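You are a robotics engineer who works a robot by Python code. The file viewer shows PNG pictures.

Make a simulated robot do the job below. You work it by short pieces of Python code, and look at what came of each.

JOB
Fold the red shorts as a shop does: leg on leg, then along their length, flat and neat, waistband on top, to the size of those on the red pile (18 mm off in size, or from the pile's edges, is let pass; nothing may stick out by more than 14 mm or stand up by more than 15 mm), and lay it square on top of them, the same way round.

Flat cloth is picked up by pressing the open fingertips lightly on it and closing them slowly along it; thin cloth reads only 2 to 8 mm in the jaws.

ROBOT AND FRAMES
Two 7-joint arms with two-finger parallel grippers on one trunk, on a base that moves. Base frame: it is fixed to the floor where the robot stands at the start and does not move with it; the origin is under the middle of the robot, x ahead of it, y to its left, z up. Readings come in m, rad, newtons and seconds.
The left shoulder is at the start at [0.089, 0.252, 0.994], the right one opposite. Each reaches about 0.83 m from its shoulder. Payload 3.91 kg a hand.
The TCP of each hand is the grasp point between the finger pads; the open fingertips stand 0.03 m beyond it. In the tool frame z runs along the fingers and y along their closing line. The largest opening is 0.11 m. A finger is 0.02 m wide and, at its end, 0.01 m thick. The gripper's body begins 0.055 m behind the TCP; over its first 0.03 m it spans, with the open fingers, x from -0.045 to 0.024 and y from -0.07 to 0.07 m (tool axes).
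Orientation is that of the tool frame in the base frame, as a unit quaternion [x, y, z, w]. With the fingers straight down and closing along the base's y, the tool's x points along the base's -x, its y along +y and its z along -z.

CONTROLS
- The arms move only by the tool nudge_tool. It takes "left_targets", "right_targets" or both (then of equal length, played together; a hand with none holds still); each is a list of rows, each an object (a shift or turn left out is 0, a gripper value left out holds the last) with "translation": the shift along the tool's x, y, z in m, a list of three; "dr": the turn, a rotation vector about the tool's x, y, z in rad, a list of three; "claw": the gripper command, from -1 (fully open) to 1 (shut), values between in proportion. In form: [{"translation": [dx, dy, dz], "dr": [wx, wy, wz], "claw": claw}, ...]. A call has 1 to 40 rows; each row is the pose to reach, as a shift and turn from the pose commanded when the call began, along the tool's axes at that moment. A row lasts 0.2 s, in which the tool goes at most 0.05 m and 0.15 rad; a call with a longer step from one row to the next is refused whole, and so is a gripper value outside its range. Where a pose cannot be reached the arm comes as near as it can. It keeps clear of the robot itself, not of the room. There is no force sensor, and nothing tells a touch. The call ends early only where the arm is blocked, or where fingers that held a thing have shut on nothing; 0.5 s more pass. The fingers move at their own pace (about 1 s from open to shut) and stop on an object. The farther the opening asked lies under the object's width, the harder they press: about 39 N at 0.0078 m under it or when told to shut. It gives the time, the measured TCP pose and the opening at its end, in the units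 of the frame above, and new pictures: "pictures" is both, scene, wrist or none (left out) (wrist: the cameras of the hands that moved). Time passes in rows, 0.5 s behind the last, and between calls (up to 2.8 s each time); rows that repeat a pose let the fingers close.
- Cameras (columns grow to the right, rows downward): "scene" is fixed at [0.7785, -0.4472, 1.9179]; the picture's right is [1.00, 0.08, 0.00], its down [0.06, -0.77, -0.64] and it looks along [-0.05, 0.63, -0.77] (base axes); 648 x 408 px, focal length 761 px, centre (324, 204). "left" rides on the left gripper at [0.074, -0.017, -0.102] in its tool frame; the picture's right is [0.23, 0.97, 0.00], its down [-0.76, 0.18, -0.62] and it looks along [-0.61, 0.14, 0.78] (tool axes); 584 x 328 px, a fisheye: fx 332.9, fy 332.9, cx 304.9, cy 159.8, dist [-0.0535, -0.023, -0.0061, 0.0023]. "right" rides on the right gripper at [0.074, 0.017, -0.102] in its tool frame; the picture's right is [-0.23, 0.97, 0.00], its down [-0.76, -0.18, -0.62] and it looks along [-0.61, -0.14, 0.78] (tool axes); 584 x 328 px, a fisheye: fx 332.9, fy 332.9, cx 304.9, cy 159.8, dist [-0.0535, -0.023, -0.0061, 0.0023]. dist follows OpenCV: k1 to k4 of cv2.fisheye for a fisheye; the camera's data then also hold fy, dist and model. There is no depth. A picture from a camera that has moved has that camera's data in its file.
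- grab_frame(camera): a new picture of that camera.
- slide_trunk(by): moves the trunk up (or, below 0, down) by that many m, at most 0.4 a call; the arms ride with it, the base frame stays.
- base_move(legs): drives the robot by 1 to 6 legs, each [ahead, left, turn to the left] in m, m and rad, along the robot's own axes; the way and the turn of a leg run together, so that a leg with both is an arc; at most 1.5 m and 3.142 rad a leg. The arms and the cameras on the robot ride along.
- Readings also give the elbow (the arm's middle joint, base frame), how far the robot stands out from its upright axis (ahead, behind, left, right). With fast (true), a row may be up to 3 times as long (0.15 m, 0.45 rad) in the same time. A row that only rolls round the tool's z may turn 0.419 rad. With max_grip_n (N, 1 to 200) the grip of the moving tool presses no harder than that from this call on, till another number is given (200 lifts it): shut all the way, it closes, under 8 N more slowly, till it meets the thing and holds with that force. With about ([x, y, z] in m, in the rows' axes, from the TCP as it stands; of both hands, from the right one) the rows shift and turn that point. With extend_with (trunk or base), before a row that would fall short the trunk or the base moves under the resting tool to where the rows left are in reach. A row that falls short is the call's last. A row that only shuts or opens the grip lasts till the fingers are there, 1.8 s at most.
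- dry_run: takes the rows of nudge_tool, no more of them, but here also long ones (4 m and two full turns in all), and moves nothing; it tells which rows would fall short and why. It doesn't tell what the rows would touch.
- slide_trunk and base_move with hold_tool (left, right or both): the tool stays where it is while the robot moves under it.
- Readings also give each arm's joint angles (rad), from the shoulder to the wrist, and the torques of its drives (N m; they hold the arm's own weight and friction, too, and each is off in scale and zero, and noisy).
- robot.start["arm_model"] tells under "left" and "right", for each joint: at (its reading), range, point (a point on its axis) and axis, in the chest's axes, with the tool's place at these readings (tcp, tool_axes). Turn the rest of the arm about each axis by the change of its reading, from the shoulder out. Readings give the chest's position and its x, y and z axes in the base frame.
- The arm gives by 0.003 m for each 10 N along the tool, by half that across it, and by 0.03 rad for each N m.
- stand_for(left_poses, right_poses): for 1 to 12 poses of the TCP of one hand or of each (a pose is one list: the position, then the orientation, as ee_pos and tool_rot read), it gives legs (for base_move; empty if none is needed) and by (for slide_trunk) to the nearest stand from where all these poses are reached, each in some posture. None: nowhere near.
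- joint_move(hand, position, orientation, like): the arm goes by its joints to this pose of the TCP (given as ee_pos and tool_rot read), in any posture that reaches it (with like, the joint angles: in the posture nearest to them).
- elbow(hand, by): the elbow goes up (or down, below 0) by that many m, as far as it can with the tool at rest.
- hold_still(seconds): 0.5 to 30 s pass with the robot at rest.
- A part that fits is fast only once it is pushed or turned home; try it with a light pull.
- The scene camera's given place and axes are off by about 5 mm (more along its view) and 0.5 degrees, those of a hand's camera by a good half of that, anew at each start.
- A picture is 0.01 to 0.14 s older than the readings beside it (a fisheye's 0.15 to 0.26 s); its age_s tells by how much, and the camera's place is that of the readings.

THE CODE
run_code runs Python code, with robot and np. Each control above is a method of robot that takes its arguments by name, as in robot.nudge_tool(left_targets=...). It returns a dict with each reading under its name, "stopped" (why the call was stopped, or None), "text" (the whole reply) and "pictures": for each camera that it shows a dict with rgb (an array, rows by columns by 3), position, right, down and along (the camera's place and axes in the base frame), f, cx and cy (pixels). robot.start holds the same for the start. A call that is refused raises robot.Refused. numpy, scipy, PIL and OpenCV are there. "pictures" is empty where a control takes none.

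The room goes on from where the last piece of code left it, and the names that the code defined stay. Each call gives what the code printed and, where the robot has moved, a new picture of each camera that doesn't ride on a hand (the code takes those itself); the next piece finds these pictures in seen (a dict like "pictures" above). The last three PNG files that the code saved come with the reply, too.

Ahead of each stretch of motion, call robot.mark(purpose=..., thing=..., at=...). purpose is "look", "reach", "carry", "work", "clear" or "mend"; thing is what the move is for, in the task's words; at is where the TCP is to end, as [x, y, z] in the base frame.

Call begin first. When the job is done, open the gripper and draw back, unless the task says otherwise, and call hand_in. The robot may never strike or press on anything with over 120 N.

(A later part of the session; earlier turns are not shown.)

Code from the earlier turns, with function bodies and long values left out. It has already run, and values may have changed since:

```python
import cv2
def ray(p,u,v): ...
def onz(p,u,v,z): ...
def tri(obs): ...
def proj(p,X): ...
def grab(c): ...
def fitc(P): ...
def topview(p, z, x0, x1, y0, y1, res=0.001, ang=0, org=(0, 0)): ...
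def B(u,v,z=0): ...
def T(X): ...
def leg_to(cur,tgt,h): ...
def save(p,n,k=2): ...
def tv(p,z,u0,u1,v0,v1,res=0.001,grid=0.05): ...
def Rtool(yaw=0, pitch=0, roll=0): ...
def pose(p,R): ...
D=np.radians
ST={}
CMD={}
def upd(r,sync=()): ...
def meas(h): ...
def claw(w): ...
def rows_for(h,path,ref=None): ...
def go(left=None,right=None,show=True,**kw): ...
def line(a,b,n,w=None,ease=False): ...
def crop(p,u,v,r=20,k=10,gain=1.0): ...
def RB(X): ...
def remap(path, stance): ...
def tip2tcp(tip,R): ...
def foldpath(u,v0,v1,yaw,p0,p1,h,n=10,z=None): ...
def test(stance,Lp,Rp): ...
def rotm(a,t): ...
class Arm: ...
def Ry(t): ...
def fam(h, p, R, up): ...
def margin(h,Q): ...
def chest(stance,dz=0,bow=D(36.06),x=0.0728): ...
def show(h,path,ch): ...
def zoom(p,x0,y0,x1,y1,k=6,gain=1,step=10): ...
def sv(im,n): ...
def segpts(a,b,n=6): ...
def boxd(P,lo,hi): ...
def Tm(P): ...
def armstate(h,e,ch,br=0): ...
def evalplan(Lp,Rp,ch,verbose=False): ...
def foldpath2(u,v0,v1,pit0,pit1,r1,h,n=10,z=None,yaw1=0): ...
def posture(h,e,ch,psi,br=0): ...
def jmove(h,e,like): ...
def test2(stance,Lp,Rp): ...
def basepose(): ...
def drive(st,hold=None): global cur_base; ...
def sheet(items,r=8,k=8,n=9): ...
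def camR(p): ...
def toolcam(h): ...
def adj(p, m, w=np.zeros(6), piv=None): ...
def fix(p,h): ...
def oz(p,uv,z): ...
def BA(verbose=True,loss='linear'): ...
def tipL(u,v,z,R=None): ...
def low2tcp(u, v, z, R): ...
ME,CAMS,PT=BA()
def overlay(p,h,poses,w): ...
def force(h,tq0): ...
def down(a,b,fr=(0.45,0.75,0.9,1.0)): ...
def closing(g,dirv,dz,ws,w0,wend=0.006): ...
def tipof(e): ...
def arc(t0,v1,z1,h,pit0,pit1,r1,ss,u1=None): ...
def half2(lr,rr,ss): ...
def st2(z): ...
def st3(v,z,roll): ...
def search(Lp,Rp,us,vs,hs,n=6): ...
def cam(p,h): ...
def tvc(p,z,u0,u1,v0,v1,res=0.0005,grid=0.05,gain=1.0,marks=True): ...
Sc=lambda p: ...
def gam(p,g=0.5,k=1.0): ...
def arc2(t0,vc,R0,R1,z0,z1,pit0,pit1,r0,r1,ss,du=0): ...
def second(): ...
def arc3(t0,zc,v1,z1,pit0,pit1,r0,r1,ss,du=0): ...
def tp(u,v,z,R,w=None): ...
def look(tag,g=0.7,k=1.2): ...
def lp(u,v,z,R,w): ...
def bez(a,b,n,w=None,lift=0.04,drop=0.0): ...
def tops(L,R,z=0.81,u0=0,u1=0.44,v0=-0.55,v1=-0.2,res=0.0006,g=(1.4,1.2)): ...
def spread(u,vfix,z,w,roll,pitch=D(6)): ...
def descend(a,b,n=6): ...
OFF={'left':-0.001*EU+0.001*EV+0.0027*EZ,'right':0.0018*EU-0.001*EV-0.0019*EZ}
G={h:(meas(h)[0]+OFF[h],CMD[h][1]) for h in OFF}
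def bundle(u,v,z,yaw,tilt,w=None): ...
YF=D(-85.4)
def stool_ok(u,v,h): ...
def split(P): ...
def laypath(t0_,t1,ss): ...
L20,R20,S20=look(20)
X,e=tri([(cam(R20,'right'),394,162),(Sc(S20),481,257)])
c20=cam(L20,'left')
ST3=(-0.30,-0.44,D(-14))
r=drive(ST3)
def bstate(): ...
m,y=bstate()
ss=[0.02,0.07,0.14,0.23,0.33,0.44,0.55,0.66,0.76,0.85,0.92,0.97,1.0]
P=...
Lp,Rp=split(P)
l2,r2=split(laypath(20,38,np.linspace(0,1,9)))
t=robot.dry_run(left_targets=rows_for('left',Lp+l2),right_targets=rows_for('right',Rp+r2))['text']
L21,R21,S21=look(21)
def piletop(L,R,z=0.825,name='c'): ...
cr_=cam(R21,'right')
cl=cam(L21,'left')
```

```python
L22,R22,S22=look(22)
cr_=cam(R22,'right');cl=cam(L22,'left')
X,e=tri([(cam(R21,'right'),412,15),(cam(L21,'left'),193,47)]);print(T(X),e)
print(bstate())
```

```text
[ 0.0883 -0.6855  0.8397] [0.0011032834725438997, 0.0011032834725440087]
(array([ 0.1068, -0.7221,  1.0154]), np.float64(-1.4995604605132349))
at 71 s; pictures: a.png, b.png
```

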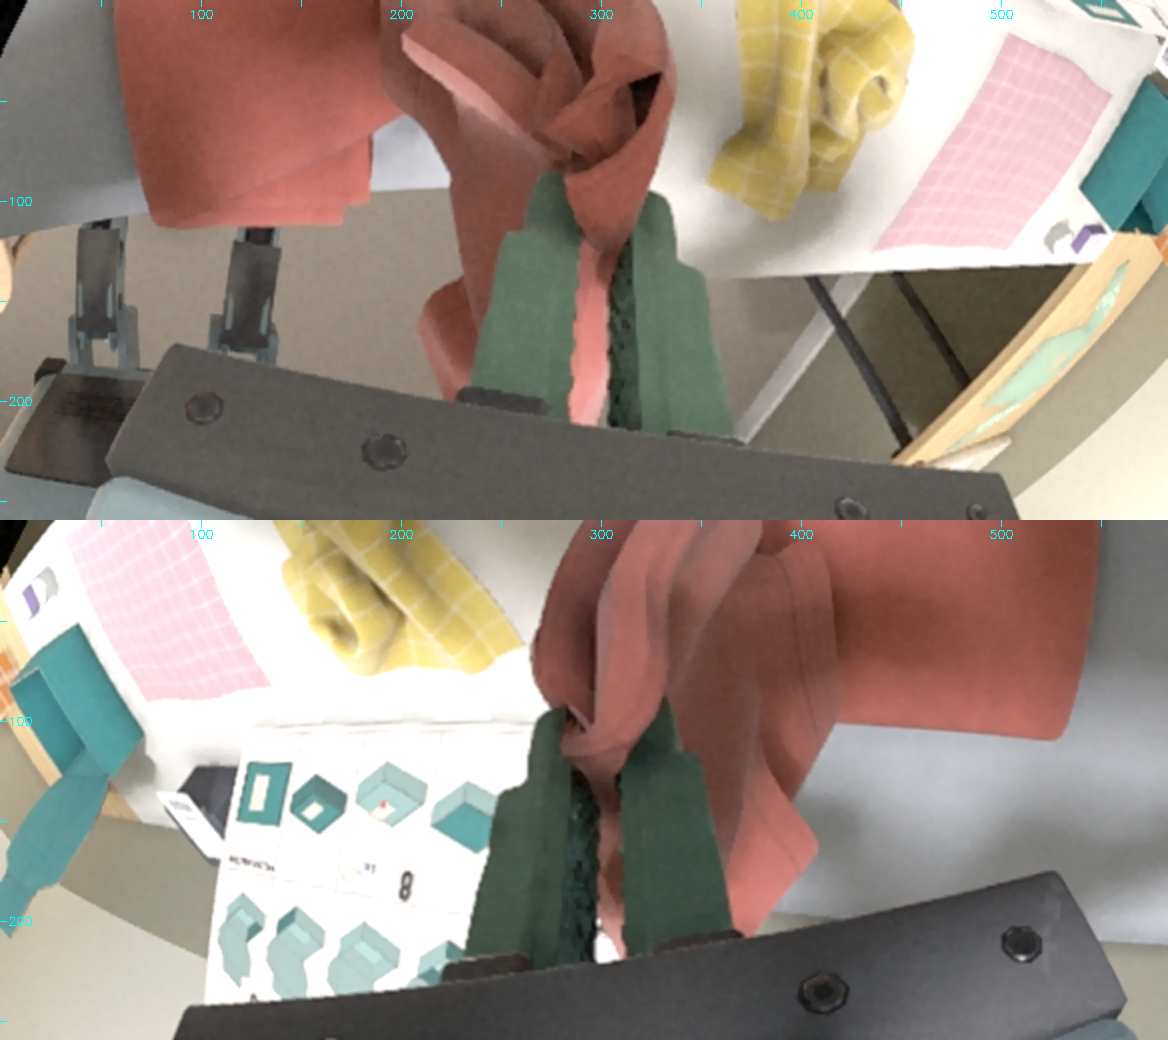

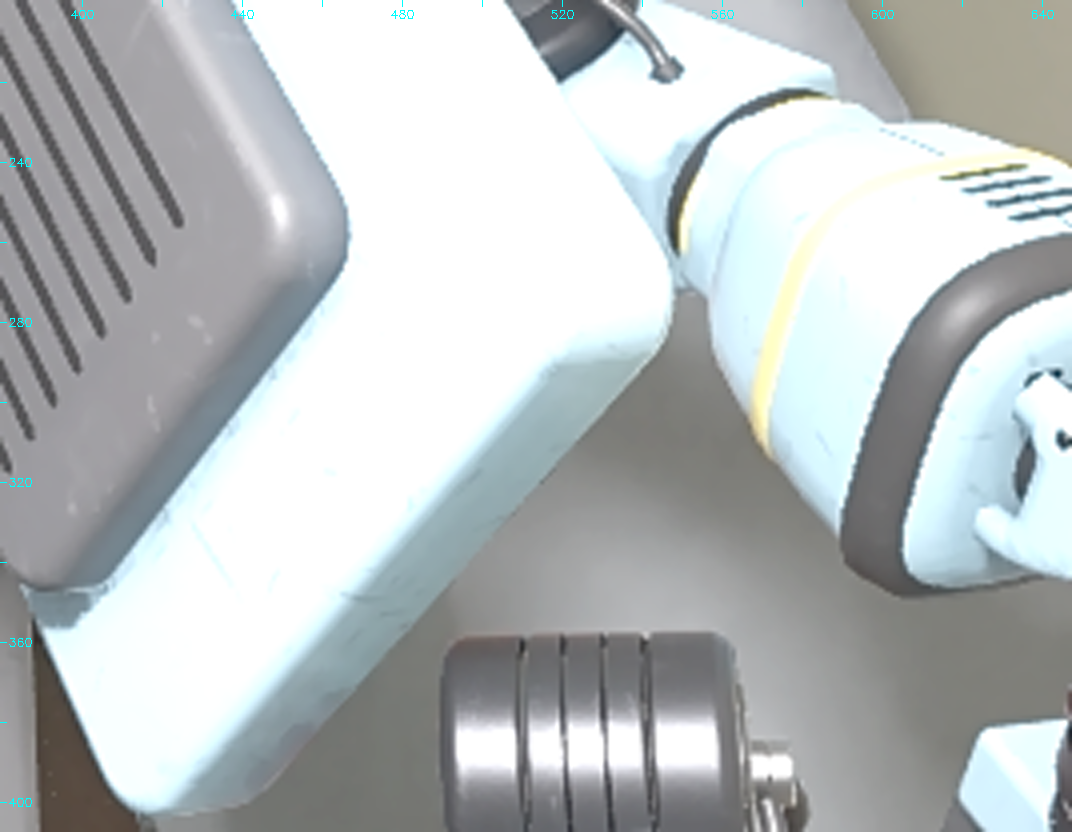

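```python
P=[bundle(0.107,-0.722,1.015+d,YF,D(20)) for d in(0.006,0.014,0.02)]
Lp,Rp=split(P)
t=robot.dry_run(left_targets=rows_for('left',Lp),right_targets=rows_for('right',Rp))['text'];print(t)
if t.startswith('every'):
    robot.mark(purpose='mend',thing='folded red shorts, free the trailing waistband',at=Lp[-1][0].tolist())
    go(Lp,Rp);L23,R23,S23=look(23);piletop(L23,R23)
```

```text
every row is in reach
left cmd [ 0.1687 -0.7115  1.0602] err mm [-0.5  0.1 -0.1] rot err [-0.001  0.002  0.005] w 0.0086 tq [18.24, 3.55, 6.76, -1.83, 0.05, 0.44, 0.03]
right cmd [ 0.0439 -0.7123  1.0645] err mm [ 0.4 -0.5  0.3] rot err [ 0.003  0.002 -0.001] w 0.0073 tq [12.23, -1.18, 4.87, -1.61, -0.24, -0.23, -0.03]
at 74 s; pictures: scene, a.png, b.png, c.png
```

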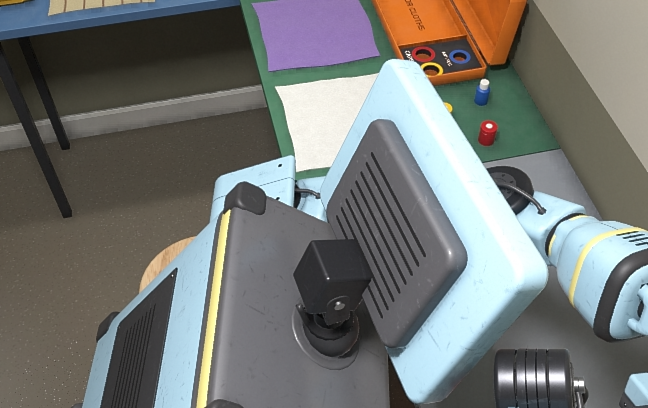

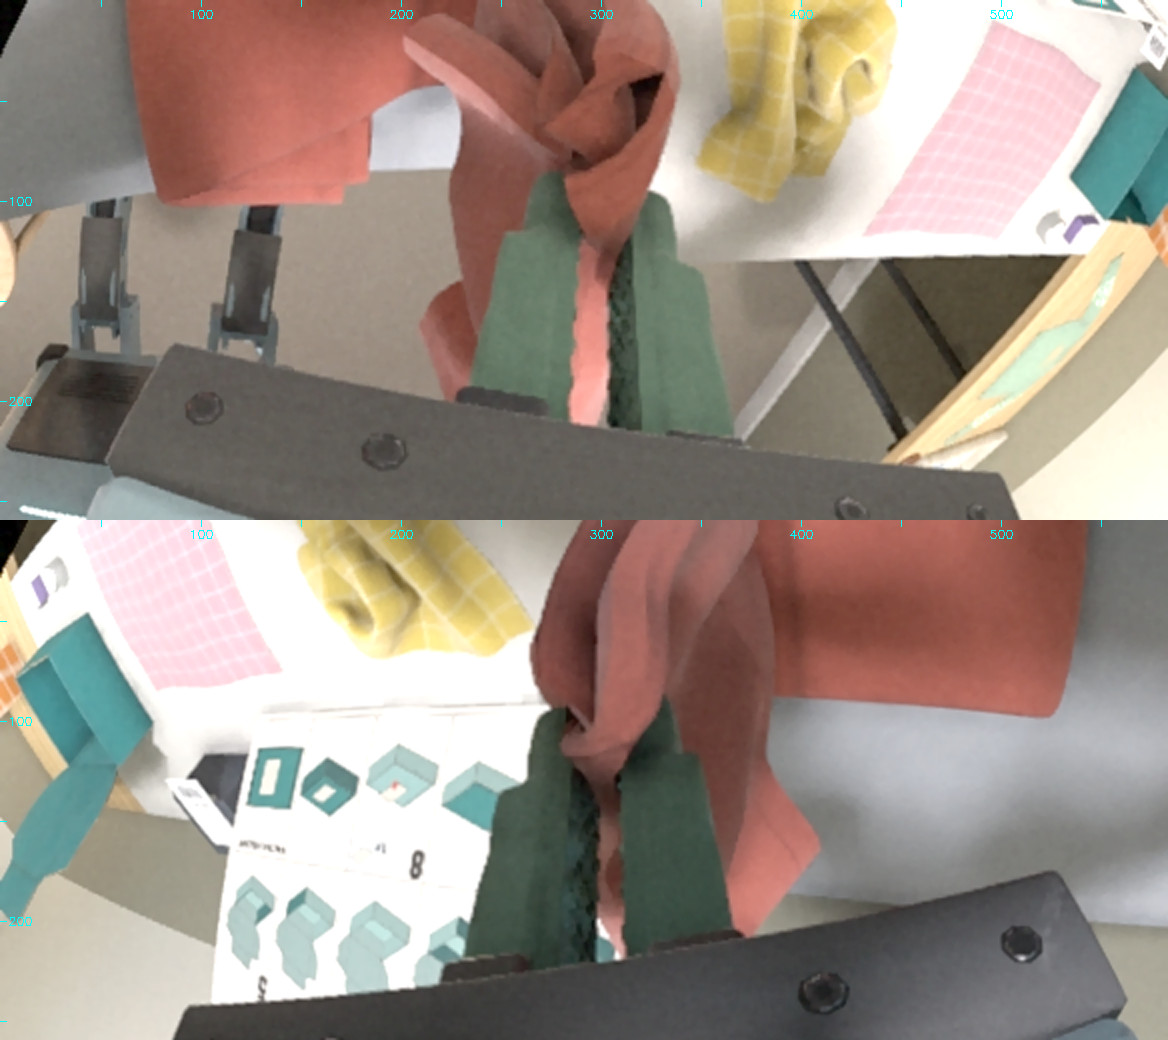

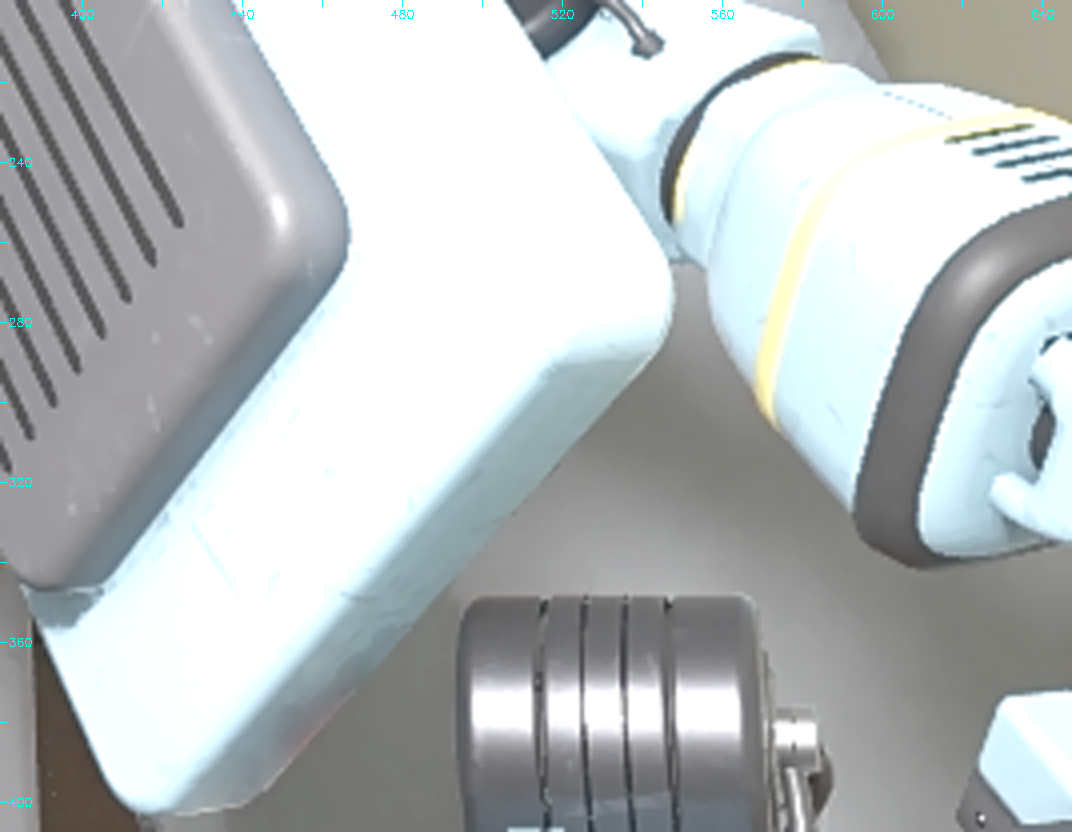

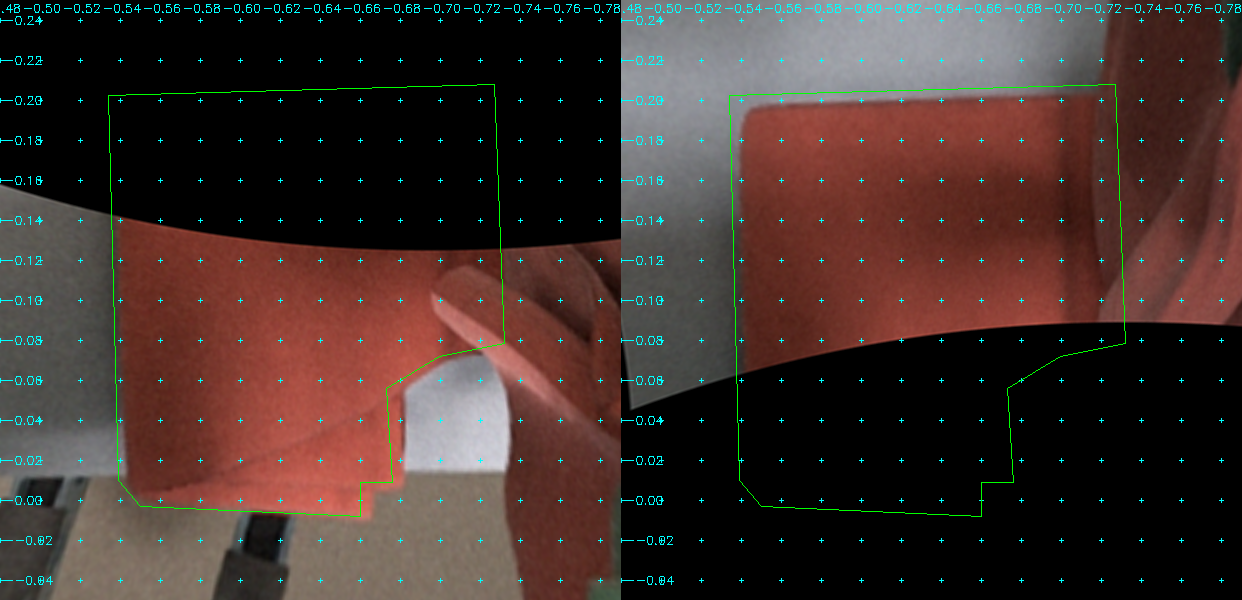

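```python
def lay(pts): return split([bundle(0.099-(v+0.56)*0.028,v,z,YF,D(t_)) for v,z,t_ in pts])
pts=[(-0.727,1.031,21),(-0.728,1.022,22),(-0.716,1.015,23),(-0.70,1.008,24),(-0.683,0.999,25),(-0.666,0.987,26.5),(-0.650,0.973,28),(-0.636,0.958,29.5),(-0.624,0.943,31),(-0.616,0.932,32)]
pts2=[(-0.606,0.917,33),(-0.596,0.901,34.5),(-0.587,0.885,36),(-0.579,0.870,37),(-0.572,0.858,38),(-0.565,0.85,38)]
Lp,Rp=lay(pts);l2,r2=lay(pts2)
t=robot.dry_run(left_targets=rows_for('left',Lp+l2),right_targets=rows_for('right',Rp+r2))['text'];print(t)
if t.startswith('every'):
    robot.mark(purpose='carry',thing='folded red shorts onto the red pile',at=l2[-1][0].tolist())
    go(Lp,Rp);L24,R24,S24=look(24);piletop(L24,R24,0.83)
```

```text
right hand would fall short: row 7 (row 7: the arm would meet the robot's body; short by 0.014 m and 0.017 rad; another posture of the arm reaches the last pose; with extend_with the robot looks for a place from which the rows are in reach)
at 75 s; pictures: scene
```

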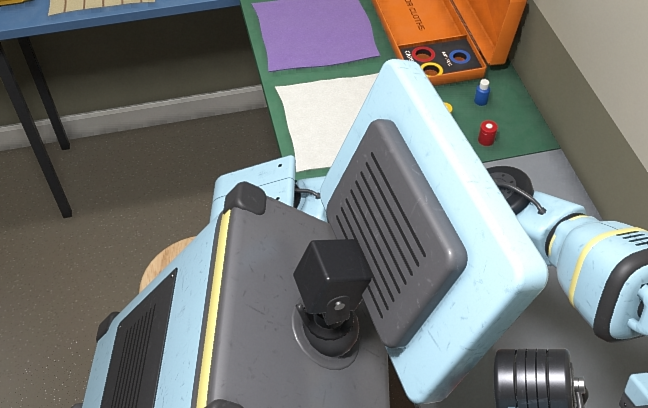

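```python
print(ST['right_joint angles'],T(ST['right_elbow']))
vz=[p[:2] for p in pts+pts2]
def prof(a,b,c): return np.r_[np.linspace(20,a,5),np.linspace(a,b,6)[1:],np.linspace(b,c,7)[1:]]
for a,b,c_ in((20,24,38),(20,22,35),(17,20,35),(22,28,38),(25,35,38),(15,15,30)):
    l,r_=lay([(v,z,t_) for (v,z),t_ in zip(vz,prof(a,b,c_))])
    ex=bundle(0.099,-0.53,0.885,YF,D(c_-8))
    print(a,b,c_,robot.dry_run(left_targets=rows_for('left',l+[ex[0]]),right_targets=rows_for('right',r_+[ex[1]]))['text'][:200])
```

```text
[2.892, 0.653, -1.515, 2.065, 1.983, -1.957, 1.1] [-0.1101 -0.9282  1.1789]
20 24 38 every row is in reach
20 22 35 every row is in reach
17 20 35 left hand would fall short: row 1, 2 (row 1: the arm would meet the robot's body; short by 0.007 m and 0.0 rad; another posture of the arm reaches the last pose; with extend_with the robot looks for a
22 28 38 every row is in reach
25 35 38 every row is in reach
15 15 30 left hand would fall short: row 1, 2 (row 1: the arm would meet the robot's body; short by 0.007 m and 0.0 rad; another posture of the arm reaches the last pose; with extend_with the robot looks for a
at 75 s; pictures: scene
```

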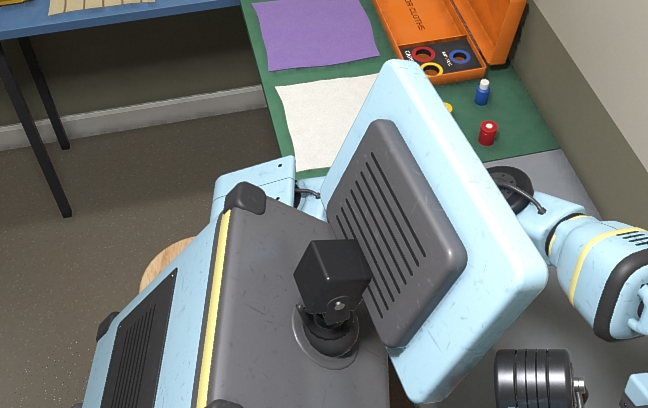

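```python
Lall,Rall=lay([(v,z,t_) for (v,z),t_ in zip(vz,prof(20,24,38))])
robot.mark(purpose='carry',thing='folded red shorts onto the red pile',at=Lall[-1][0].tolist())
go(Lall[:10],Rall[:10]);L24,R24,S24=look(24);piletop(L24,R24,0.83)
```

```text
left cmd [ 0.1622 -0.6036  0.9564] err mm [-0.6 -0.4 -0.1] rot err [-0.002  0.001 -0.001] w 0.0086 tq [18.27, 1.54, 9.01, -2.98, -0.14, 0.36, 0.06]
right cmd [ 0.0374 -0.6044  0.9607] err mm [-0.1 -0.1  0.1] rot err [ 0.003  0.002 -0.002] w 0.0073 tq [11.88, 3.12, 5.7, 0.09, 0.1, -0.28, -0.08]
at 79 s; pictures: scene, a.png, b.png, c.png
```

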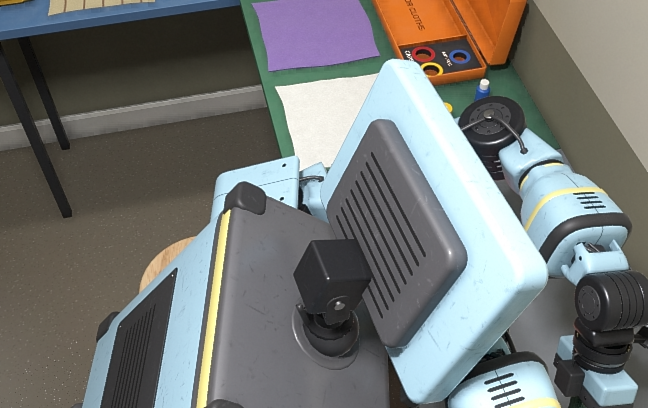

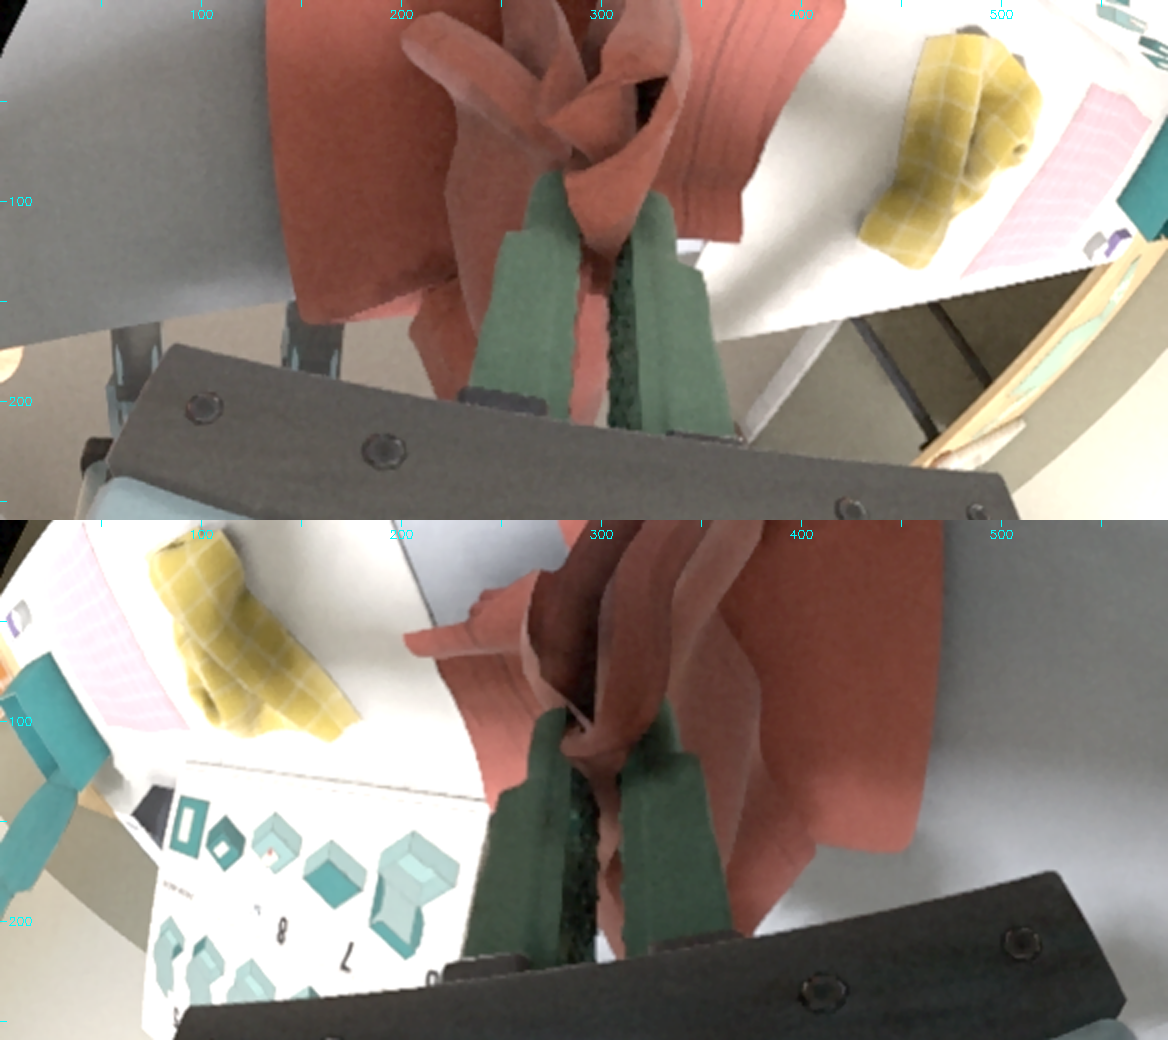

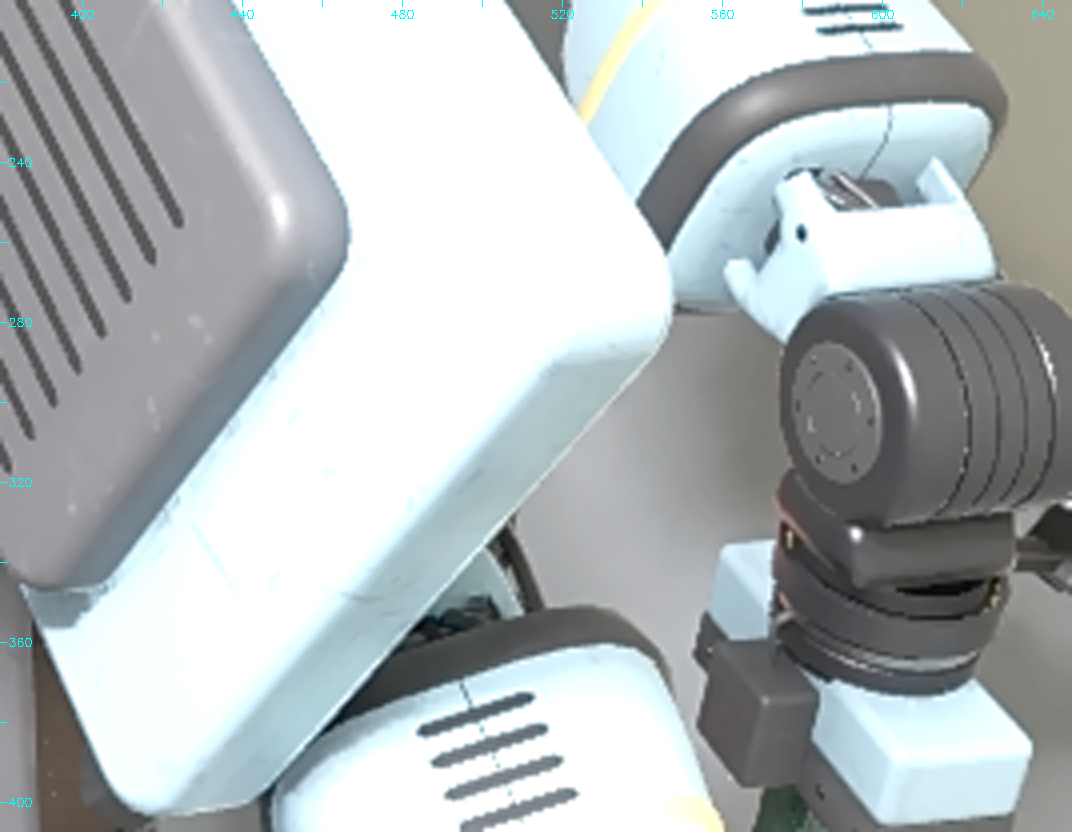

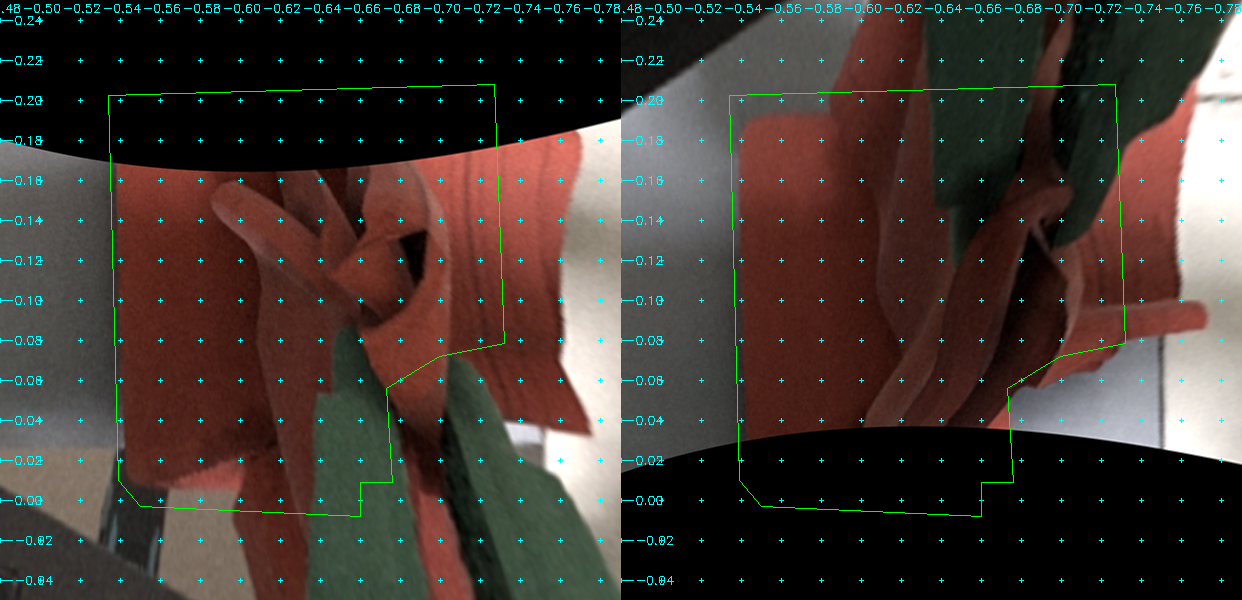

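```python
cl,cr_=cam(L24,'left'),cam(R24,'right')
def triT(*o): X,e=tri([(p,u+.5,v+.5) for p,u,v in o]);return T(X),np.round(e,4)
print('corner',triT((cl,369,120),(cr_,202,58)))
print('inner hem corner',triT((cl,201,22),(cr_,406,165)))
def curve3(pa,A,pb,Bp):
    # 3D points of a curve seen as polylines A in pa and Bp in pb
    Bp=np.array(Bp,float);s=np.linspace(0,len(Bp)-1,400);Bi=np.c_[np.interp(s,range(len(Bp)),Bp[:,0]),np.interp(s,range(len(Bp)),Bp[:,1])];out=[]
    for a in A:
        zs=np.arange(0.805,0.93,0.001);P=np.array([onz(pa,a[0]+.5,a[1]+.5,z) for z in zs]);uv=np.array(proj(pb,P)).T-.5
        d=np.linalg.norm(uv[:,None]-Bi[None],axis=-1).min(1);i=d.argmin();out.append((T(P[i]).round(3).tolist(),round(float(d[i]),1)))
    return out
sv(zoom(gam(L24,0.8,1.2),180,0,440,200,5,1,10),'a');sv(zoom(gam(R24,0.8,1.2),180,0,440,200,5,1,10),'b')
for z in(0.83,0.84,0.85): print(z,oz(cl,(376,80),z),oz(cl,(392,45),z),oz(cr_,(228,95),z),oz(cr_,(239,120),z))
```

```text
corner (array([ 0.0671, -0.7398,  0.8604]), array([0.001, 0.001]))
inner hem corner (array([ 0.1622, -0.5813,  0.8598]), array([0.0001, 0.0001]))
0.83 [ 0.0907 -0.7571  0.83  ] [ 0.1328 -0.7568  0.83  ] [ 0.1334 -0.7589  0.83  ] [ 0.1682 -0.7592  0.83  ]
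0.84 [ 0.0985 -0.7471  0.84  ] [ 0.1385 -0.7468  0.84  ] [ 0.1242 -0.7487  0.84  ] [ 0.1573 -0.749   0.84  ]
0.85 [ 0.1063 -0.7371  0.85  ] [ 0.1442 -0.7367  0.85  ] [ 0.1151 -0.7386  0.85  ] [ 0.1464 -0.7389  0.85  ]
at 79 s; pictures: a.png, b.png
```

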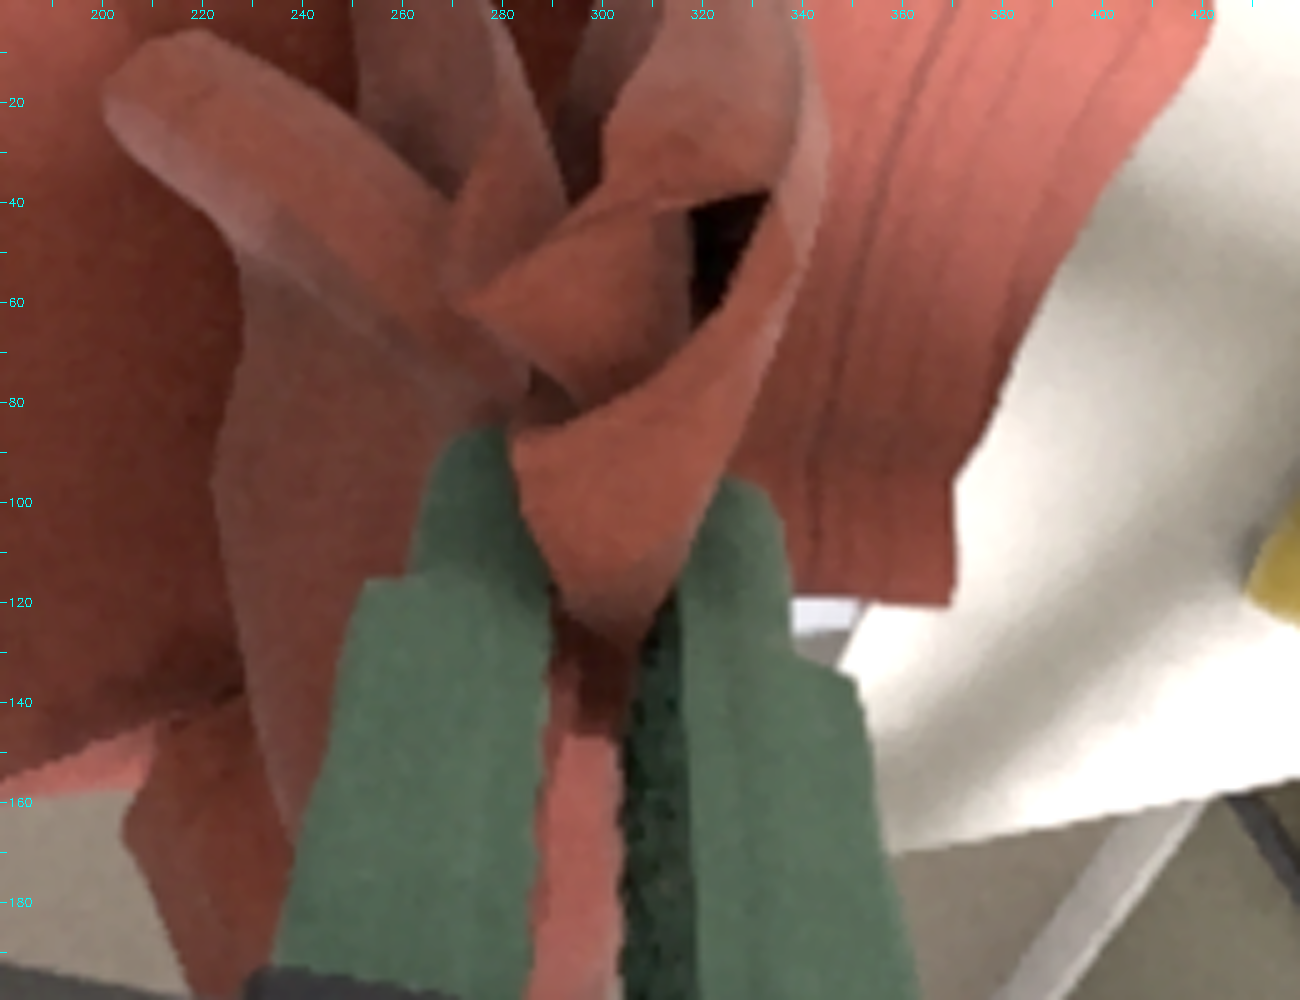

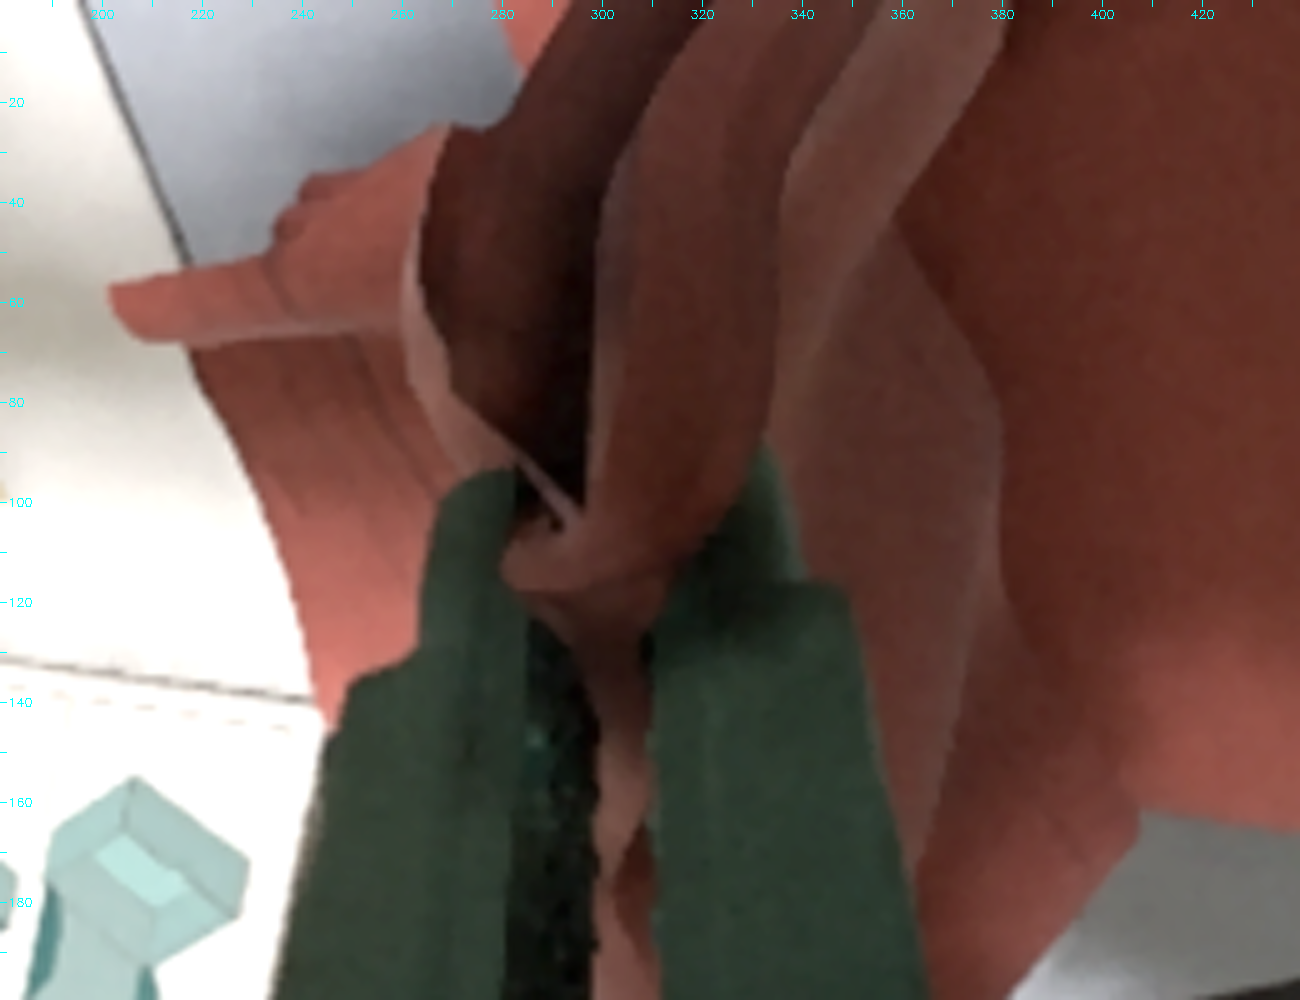

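```python
ptsB=[(-0.622,0.933,28),(-0.634,0.934,34),(-0.647,0.932,40),(-0.658,0.926,45),(-0.664,0.917,48),(-0.665,0.908,48)]
ptsC=[(-0.660,0.899,48),(-0.648,0.893,47),(-0.632,0.888,46),(-0.615,0.882,44),(-0.599,0.874,42),(-0.585,0.865,40),(-0.574,0.857,38),(-0.565,0.852,38)]
Lp,Rp=lay(ptsB);l2,r2=lay(ptsC)
t=robot.dry_run(left_targets=rows_for('left',Lp+l2),right_targets=rows_for('right',Rp+r2))['text'];print(t)
if t.startswith('every'):
    robot.mark(purpose='carry',thing='folded red shorts onto the red pile, hems first',at=l2[-1][0].tolist())
    go(Lp,Rp);L25,R25,S25=look(25);piletop(L25,R25,0.83)
```

```text
every row is in reach
left cmd [ 0.1633 -0.6426  0.9253] err mm [-0.5 -0.5 -0.1] rot err [-0.005 -0.003 -0.003] w 0.0084 tq [18.86, 0.46, 9.5, -1.45, -0.12, 0.84, 0.04]
right cmd [ 0.0385 -0.6435  0.9294] err mm [ 0.6  0.3 -0.3] rot err [0.001 0.001 0.003] w 0.0073 tq [12.04, 3.77, 4.91, 0.98, -0.06, -0.69, 0.03]
at 80 s; pictures: scene, a.png, b.png, c.png
```

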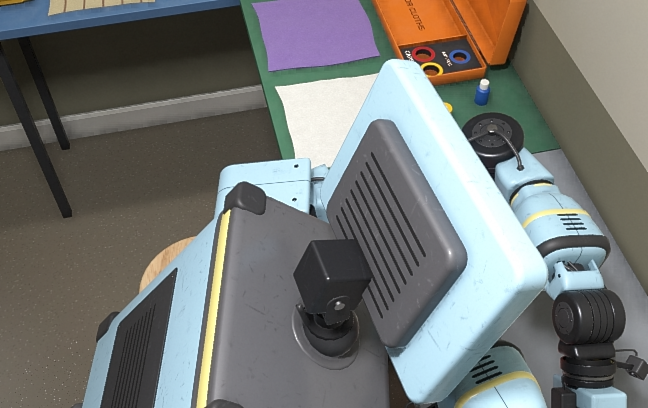

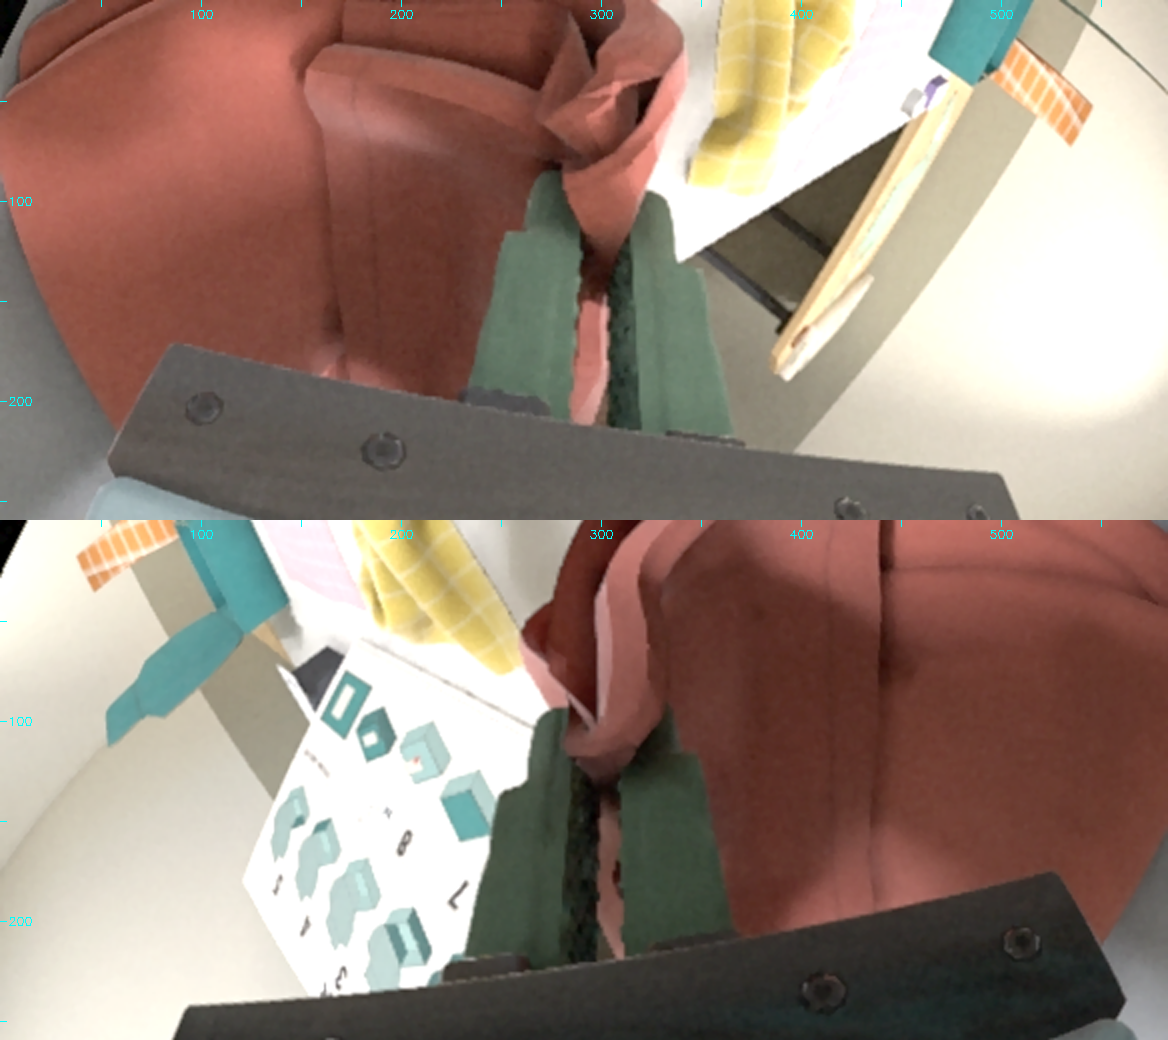

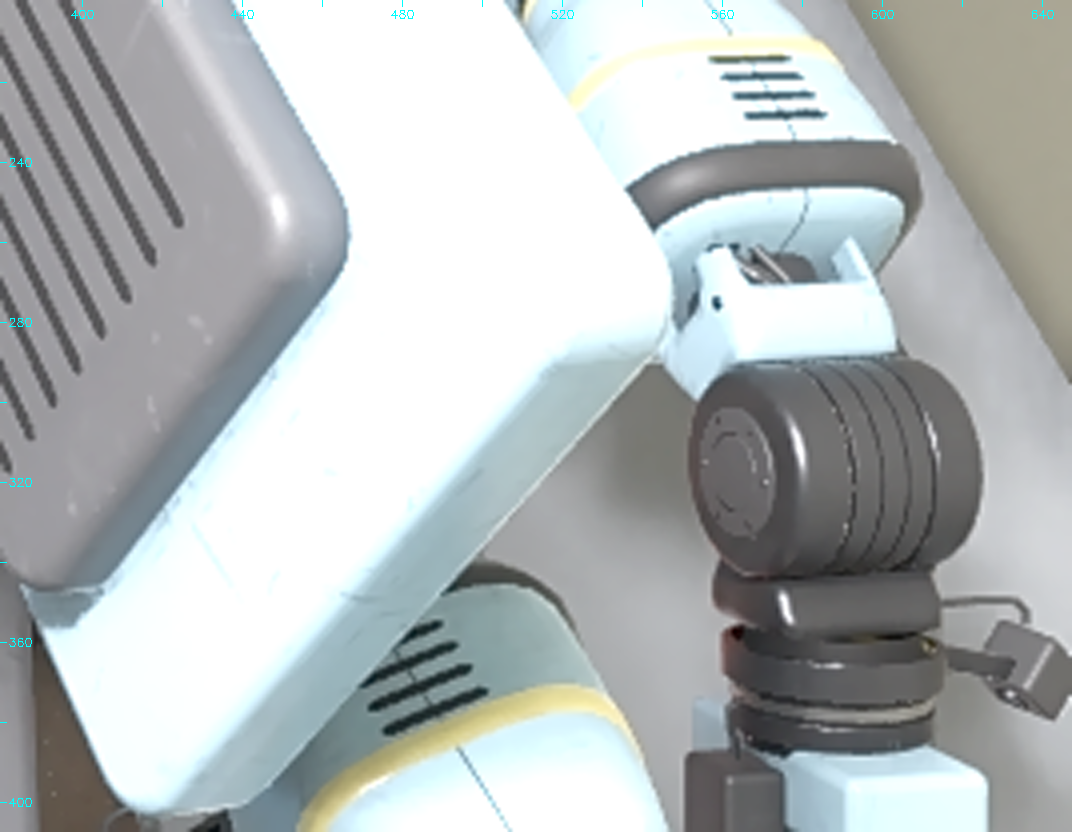

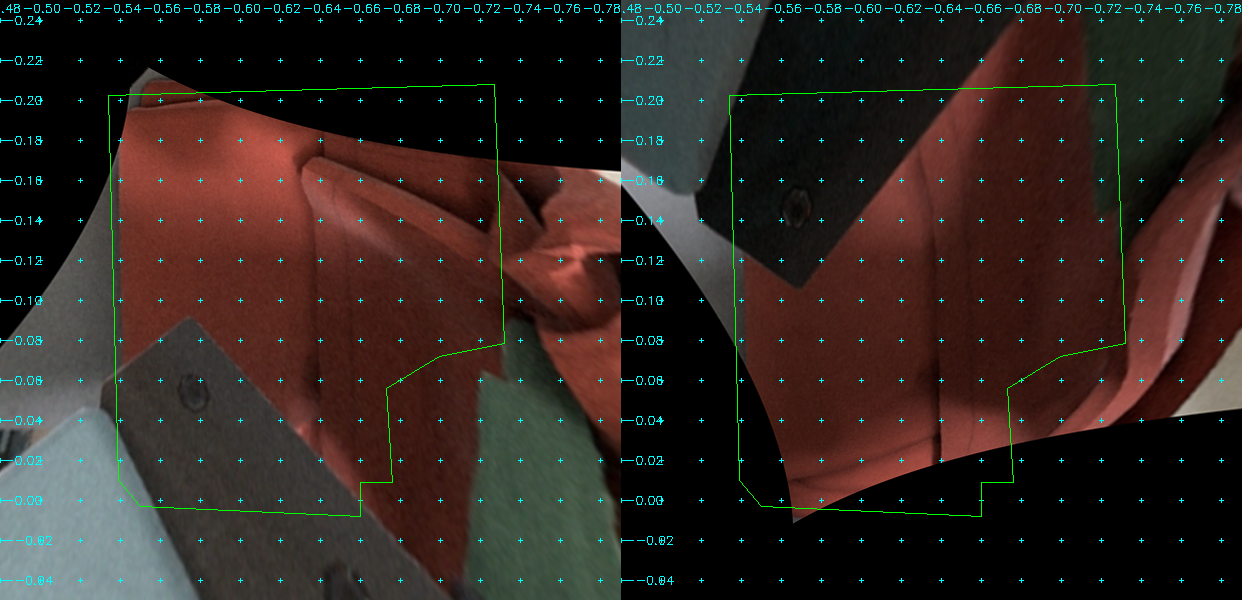

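```python
Lp,Rp=lay([(-0.667,0.915,48),(-0.670,0.921,48)])
robot.mark(purpose='mend',thing='folded red shorts, let the hems hang straight',at=Lp[-1][0].tolist())
go(Lp,Rp);L26,R26,S26=look(26);piletop(L26,R26,0.835)
```

```text
left cmd [ 0.1635 -0.6476  0.9383] err mm [-0.1 -0.1  0.2] rot err [-0.003 -0.002 -0.003] w 0.0084 tq [18.34, 0.53, 9.58, -2.26, -0.17, 0.94, 0.02]
right cmd [ 0.0387 -0.6485  0.9424] err mm [0.9 0.  0.4] rot err [0.005 0.002 0.003] w 0.0073 tq [12.19, 3.48, 4.2, -0.25, -0.01, -0.87, -0.08]
at 81 s; pictures: scene, a.png, b.png, c.png
```

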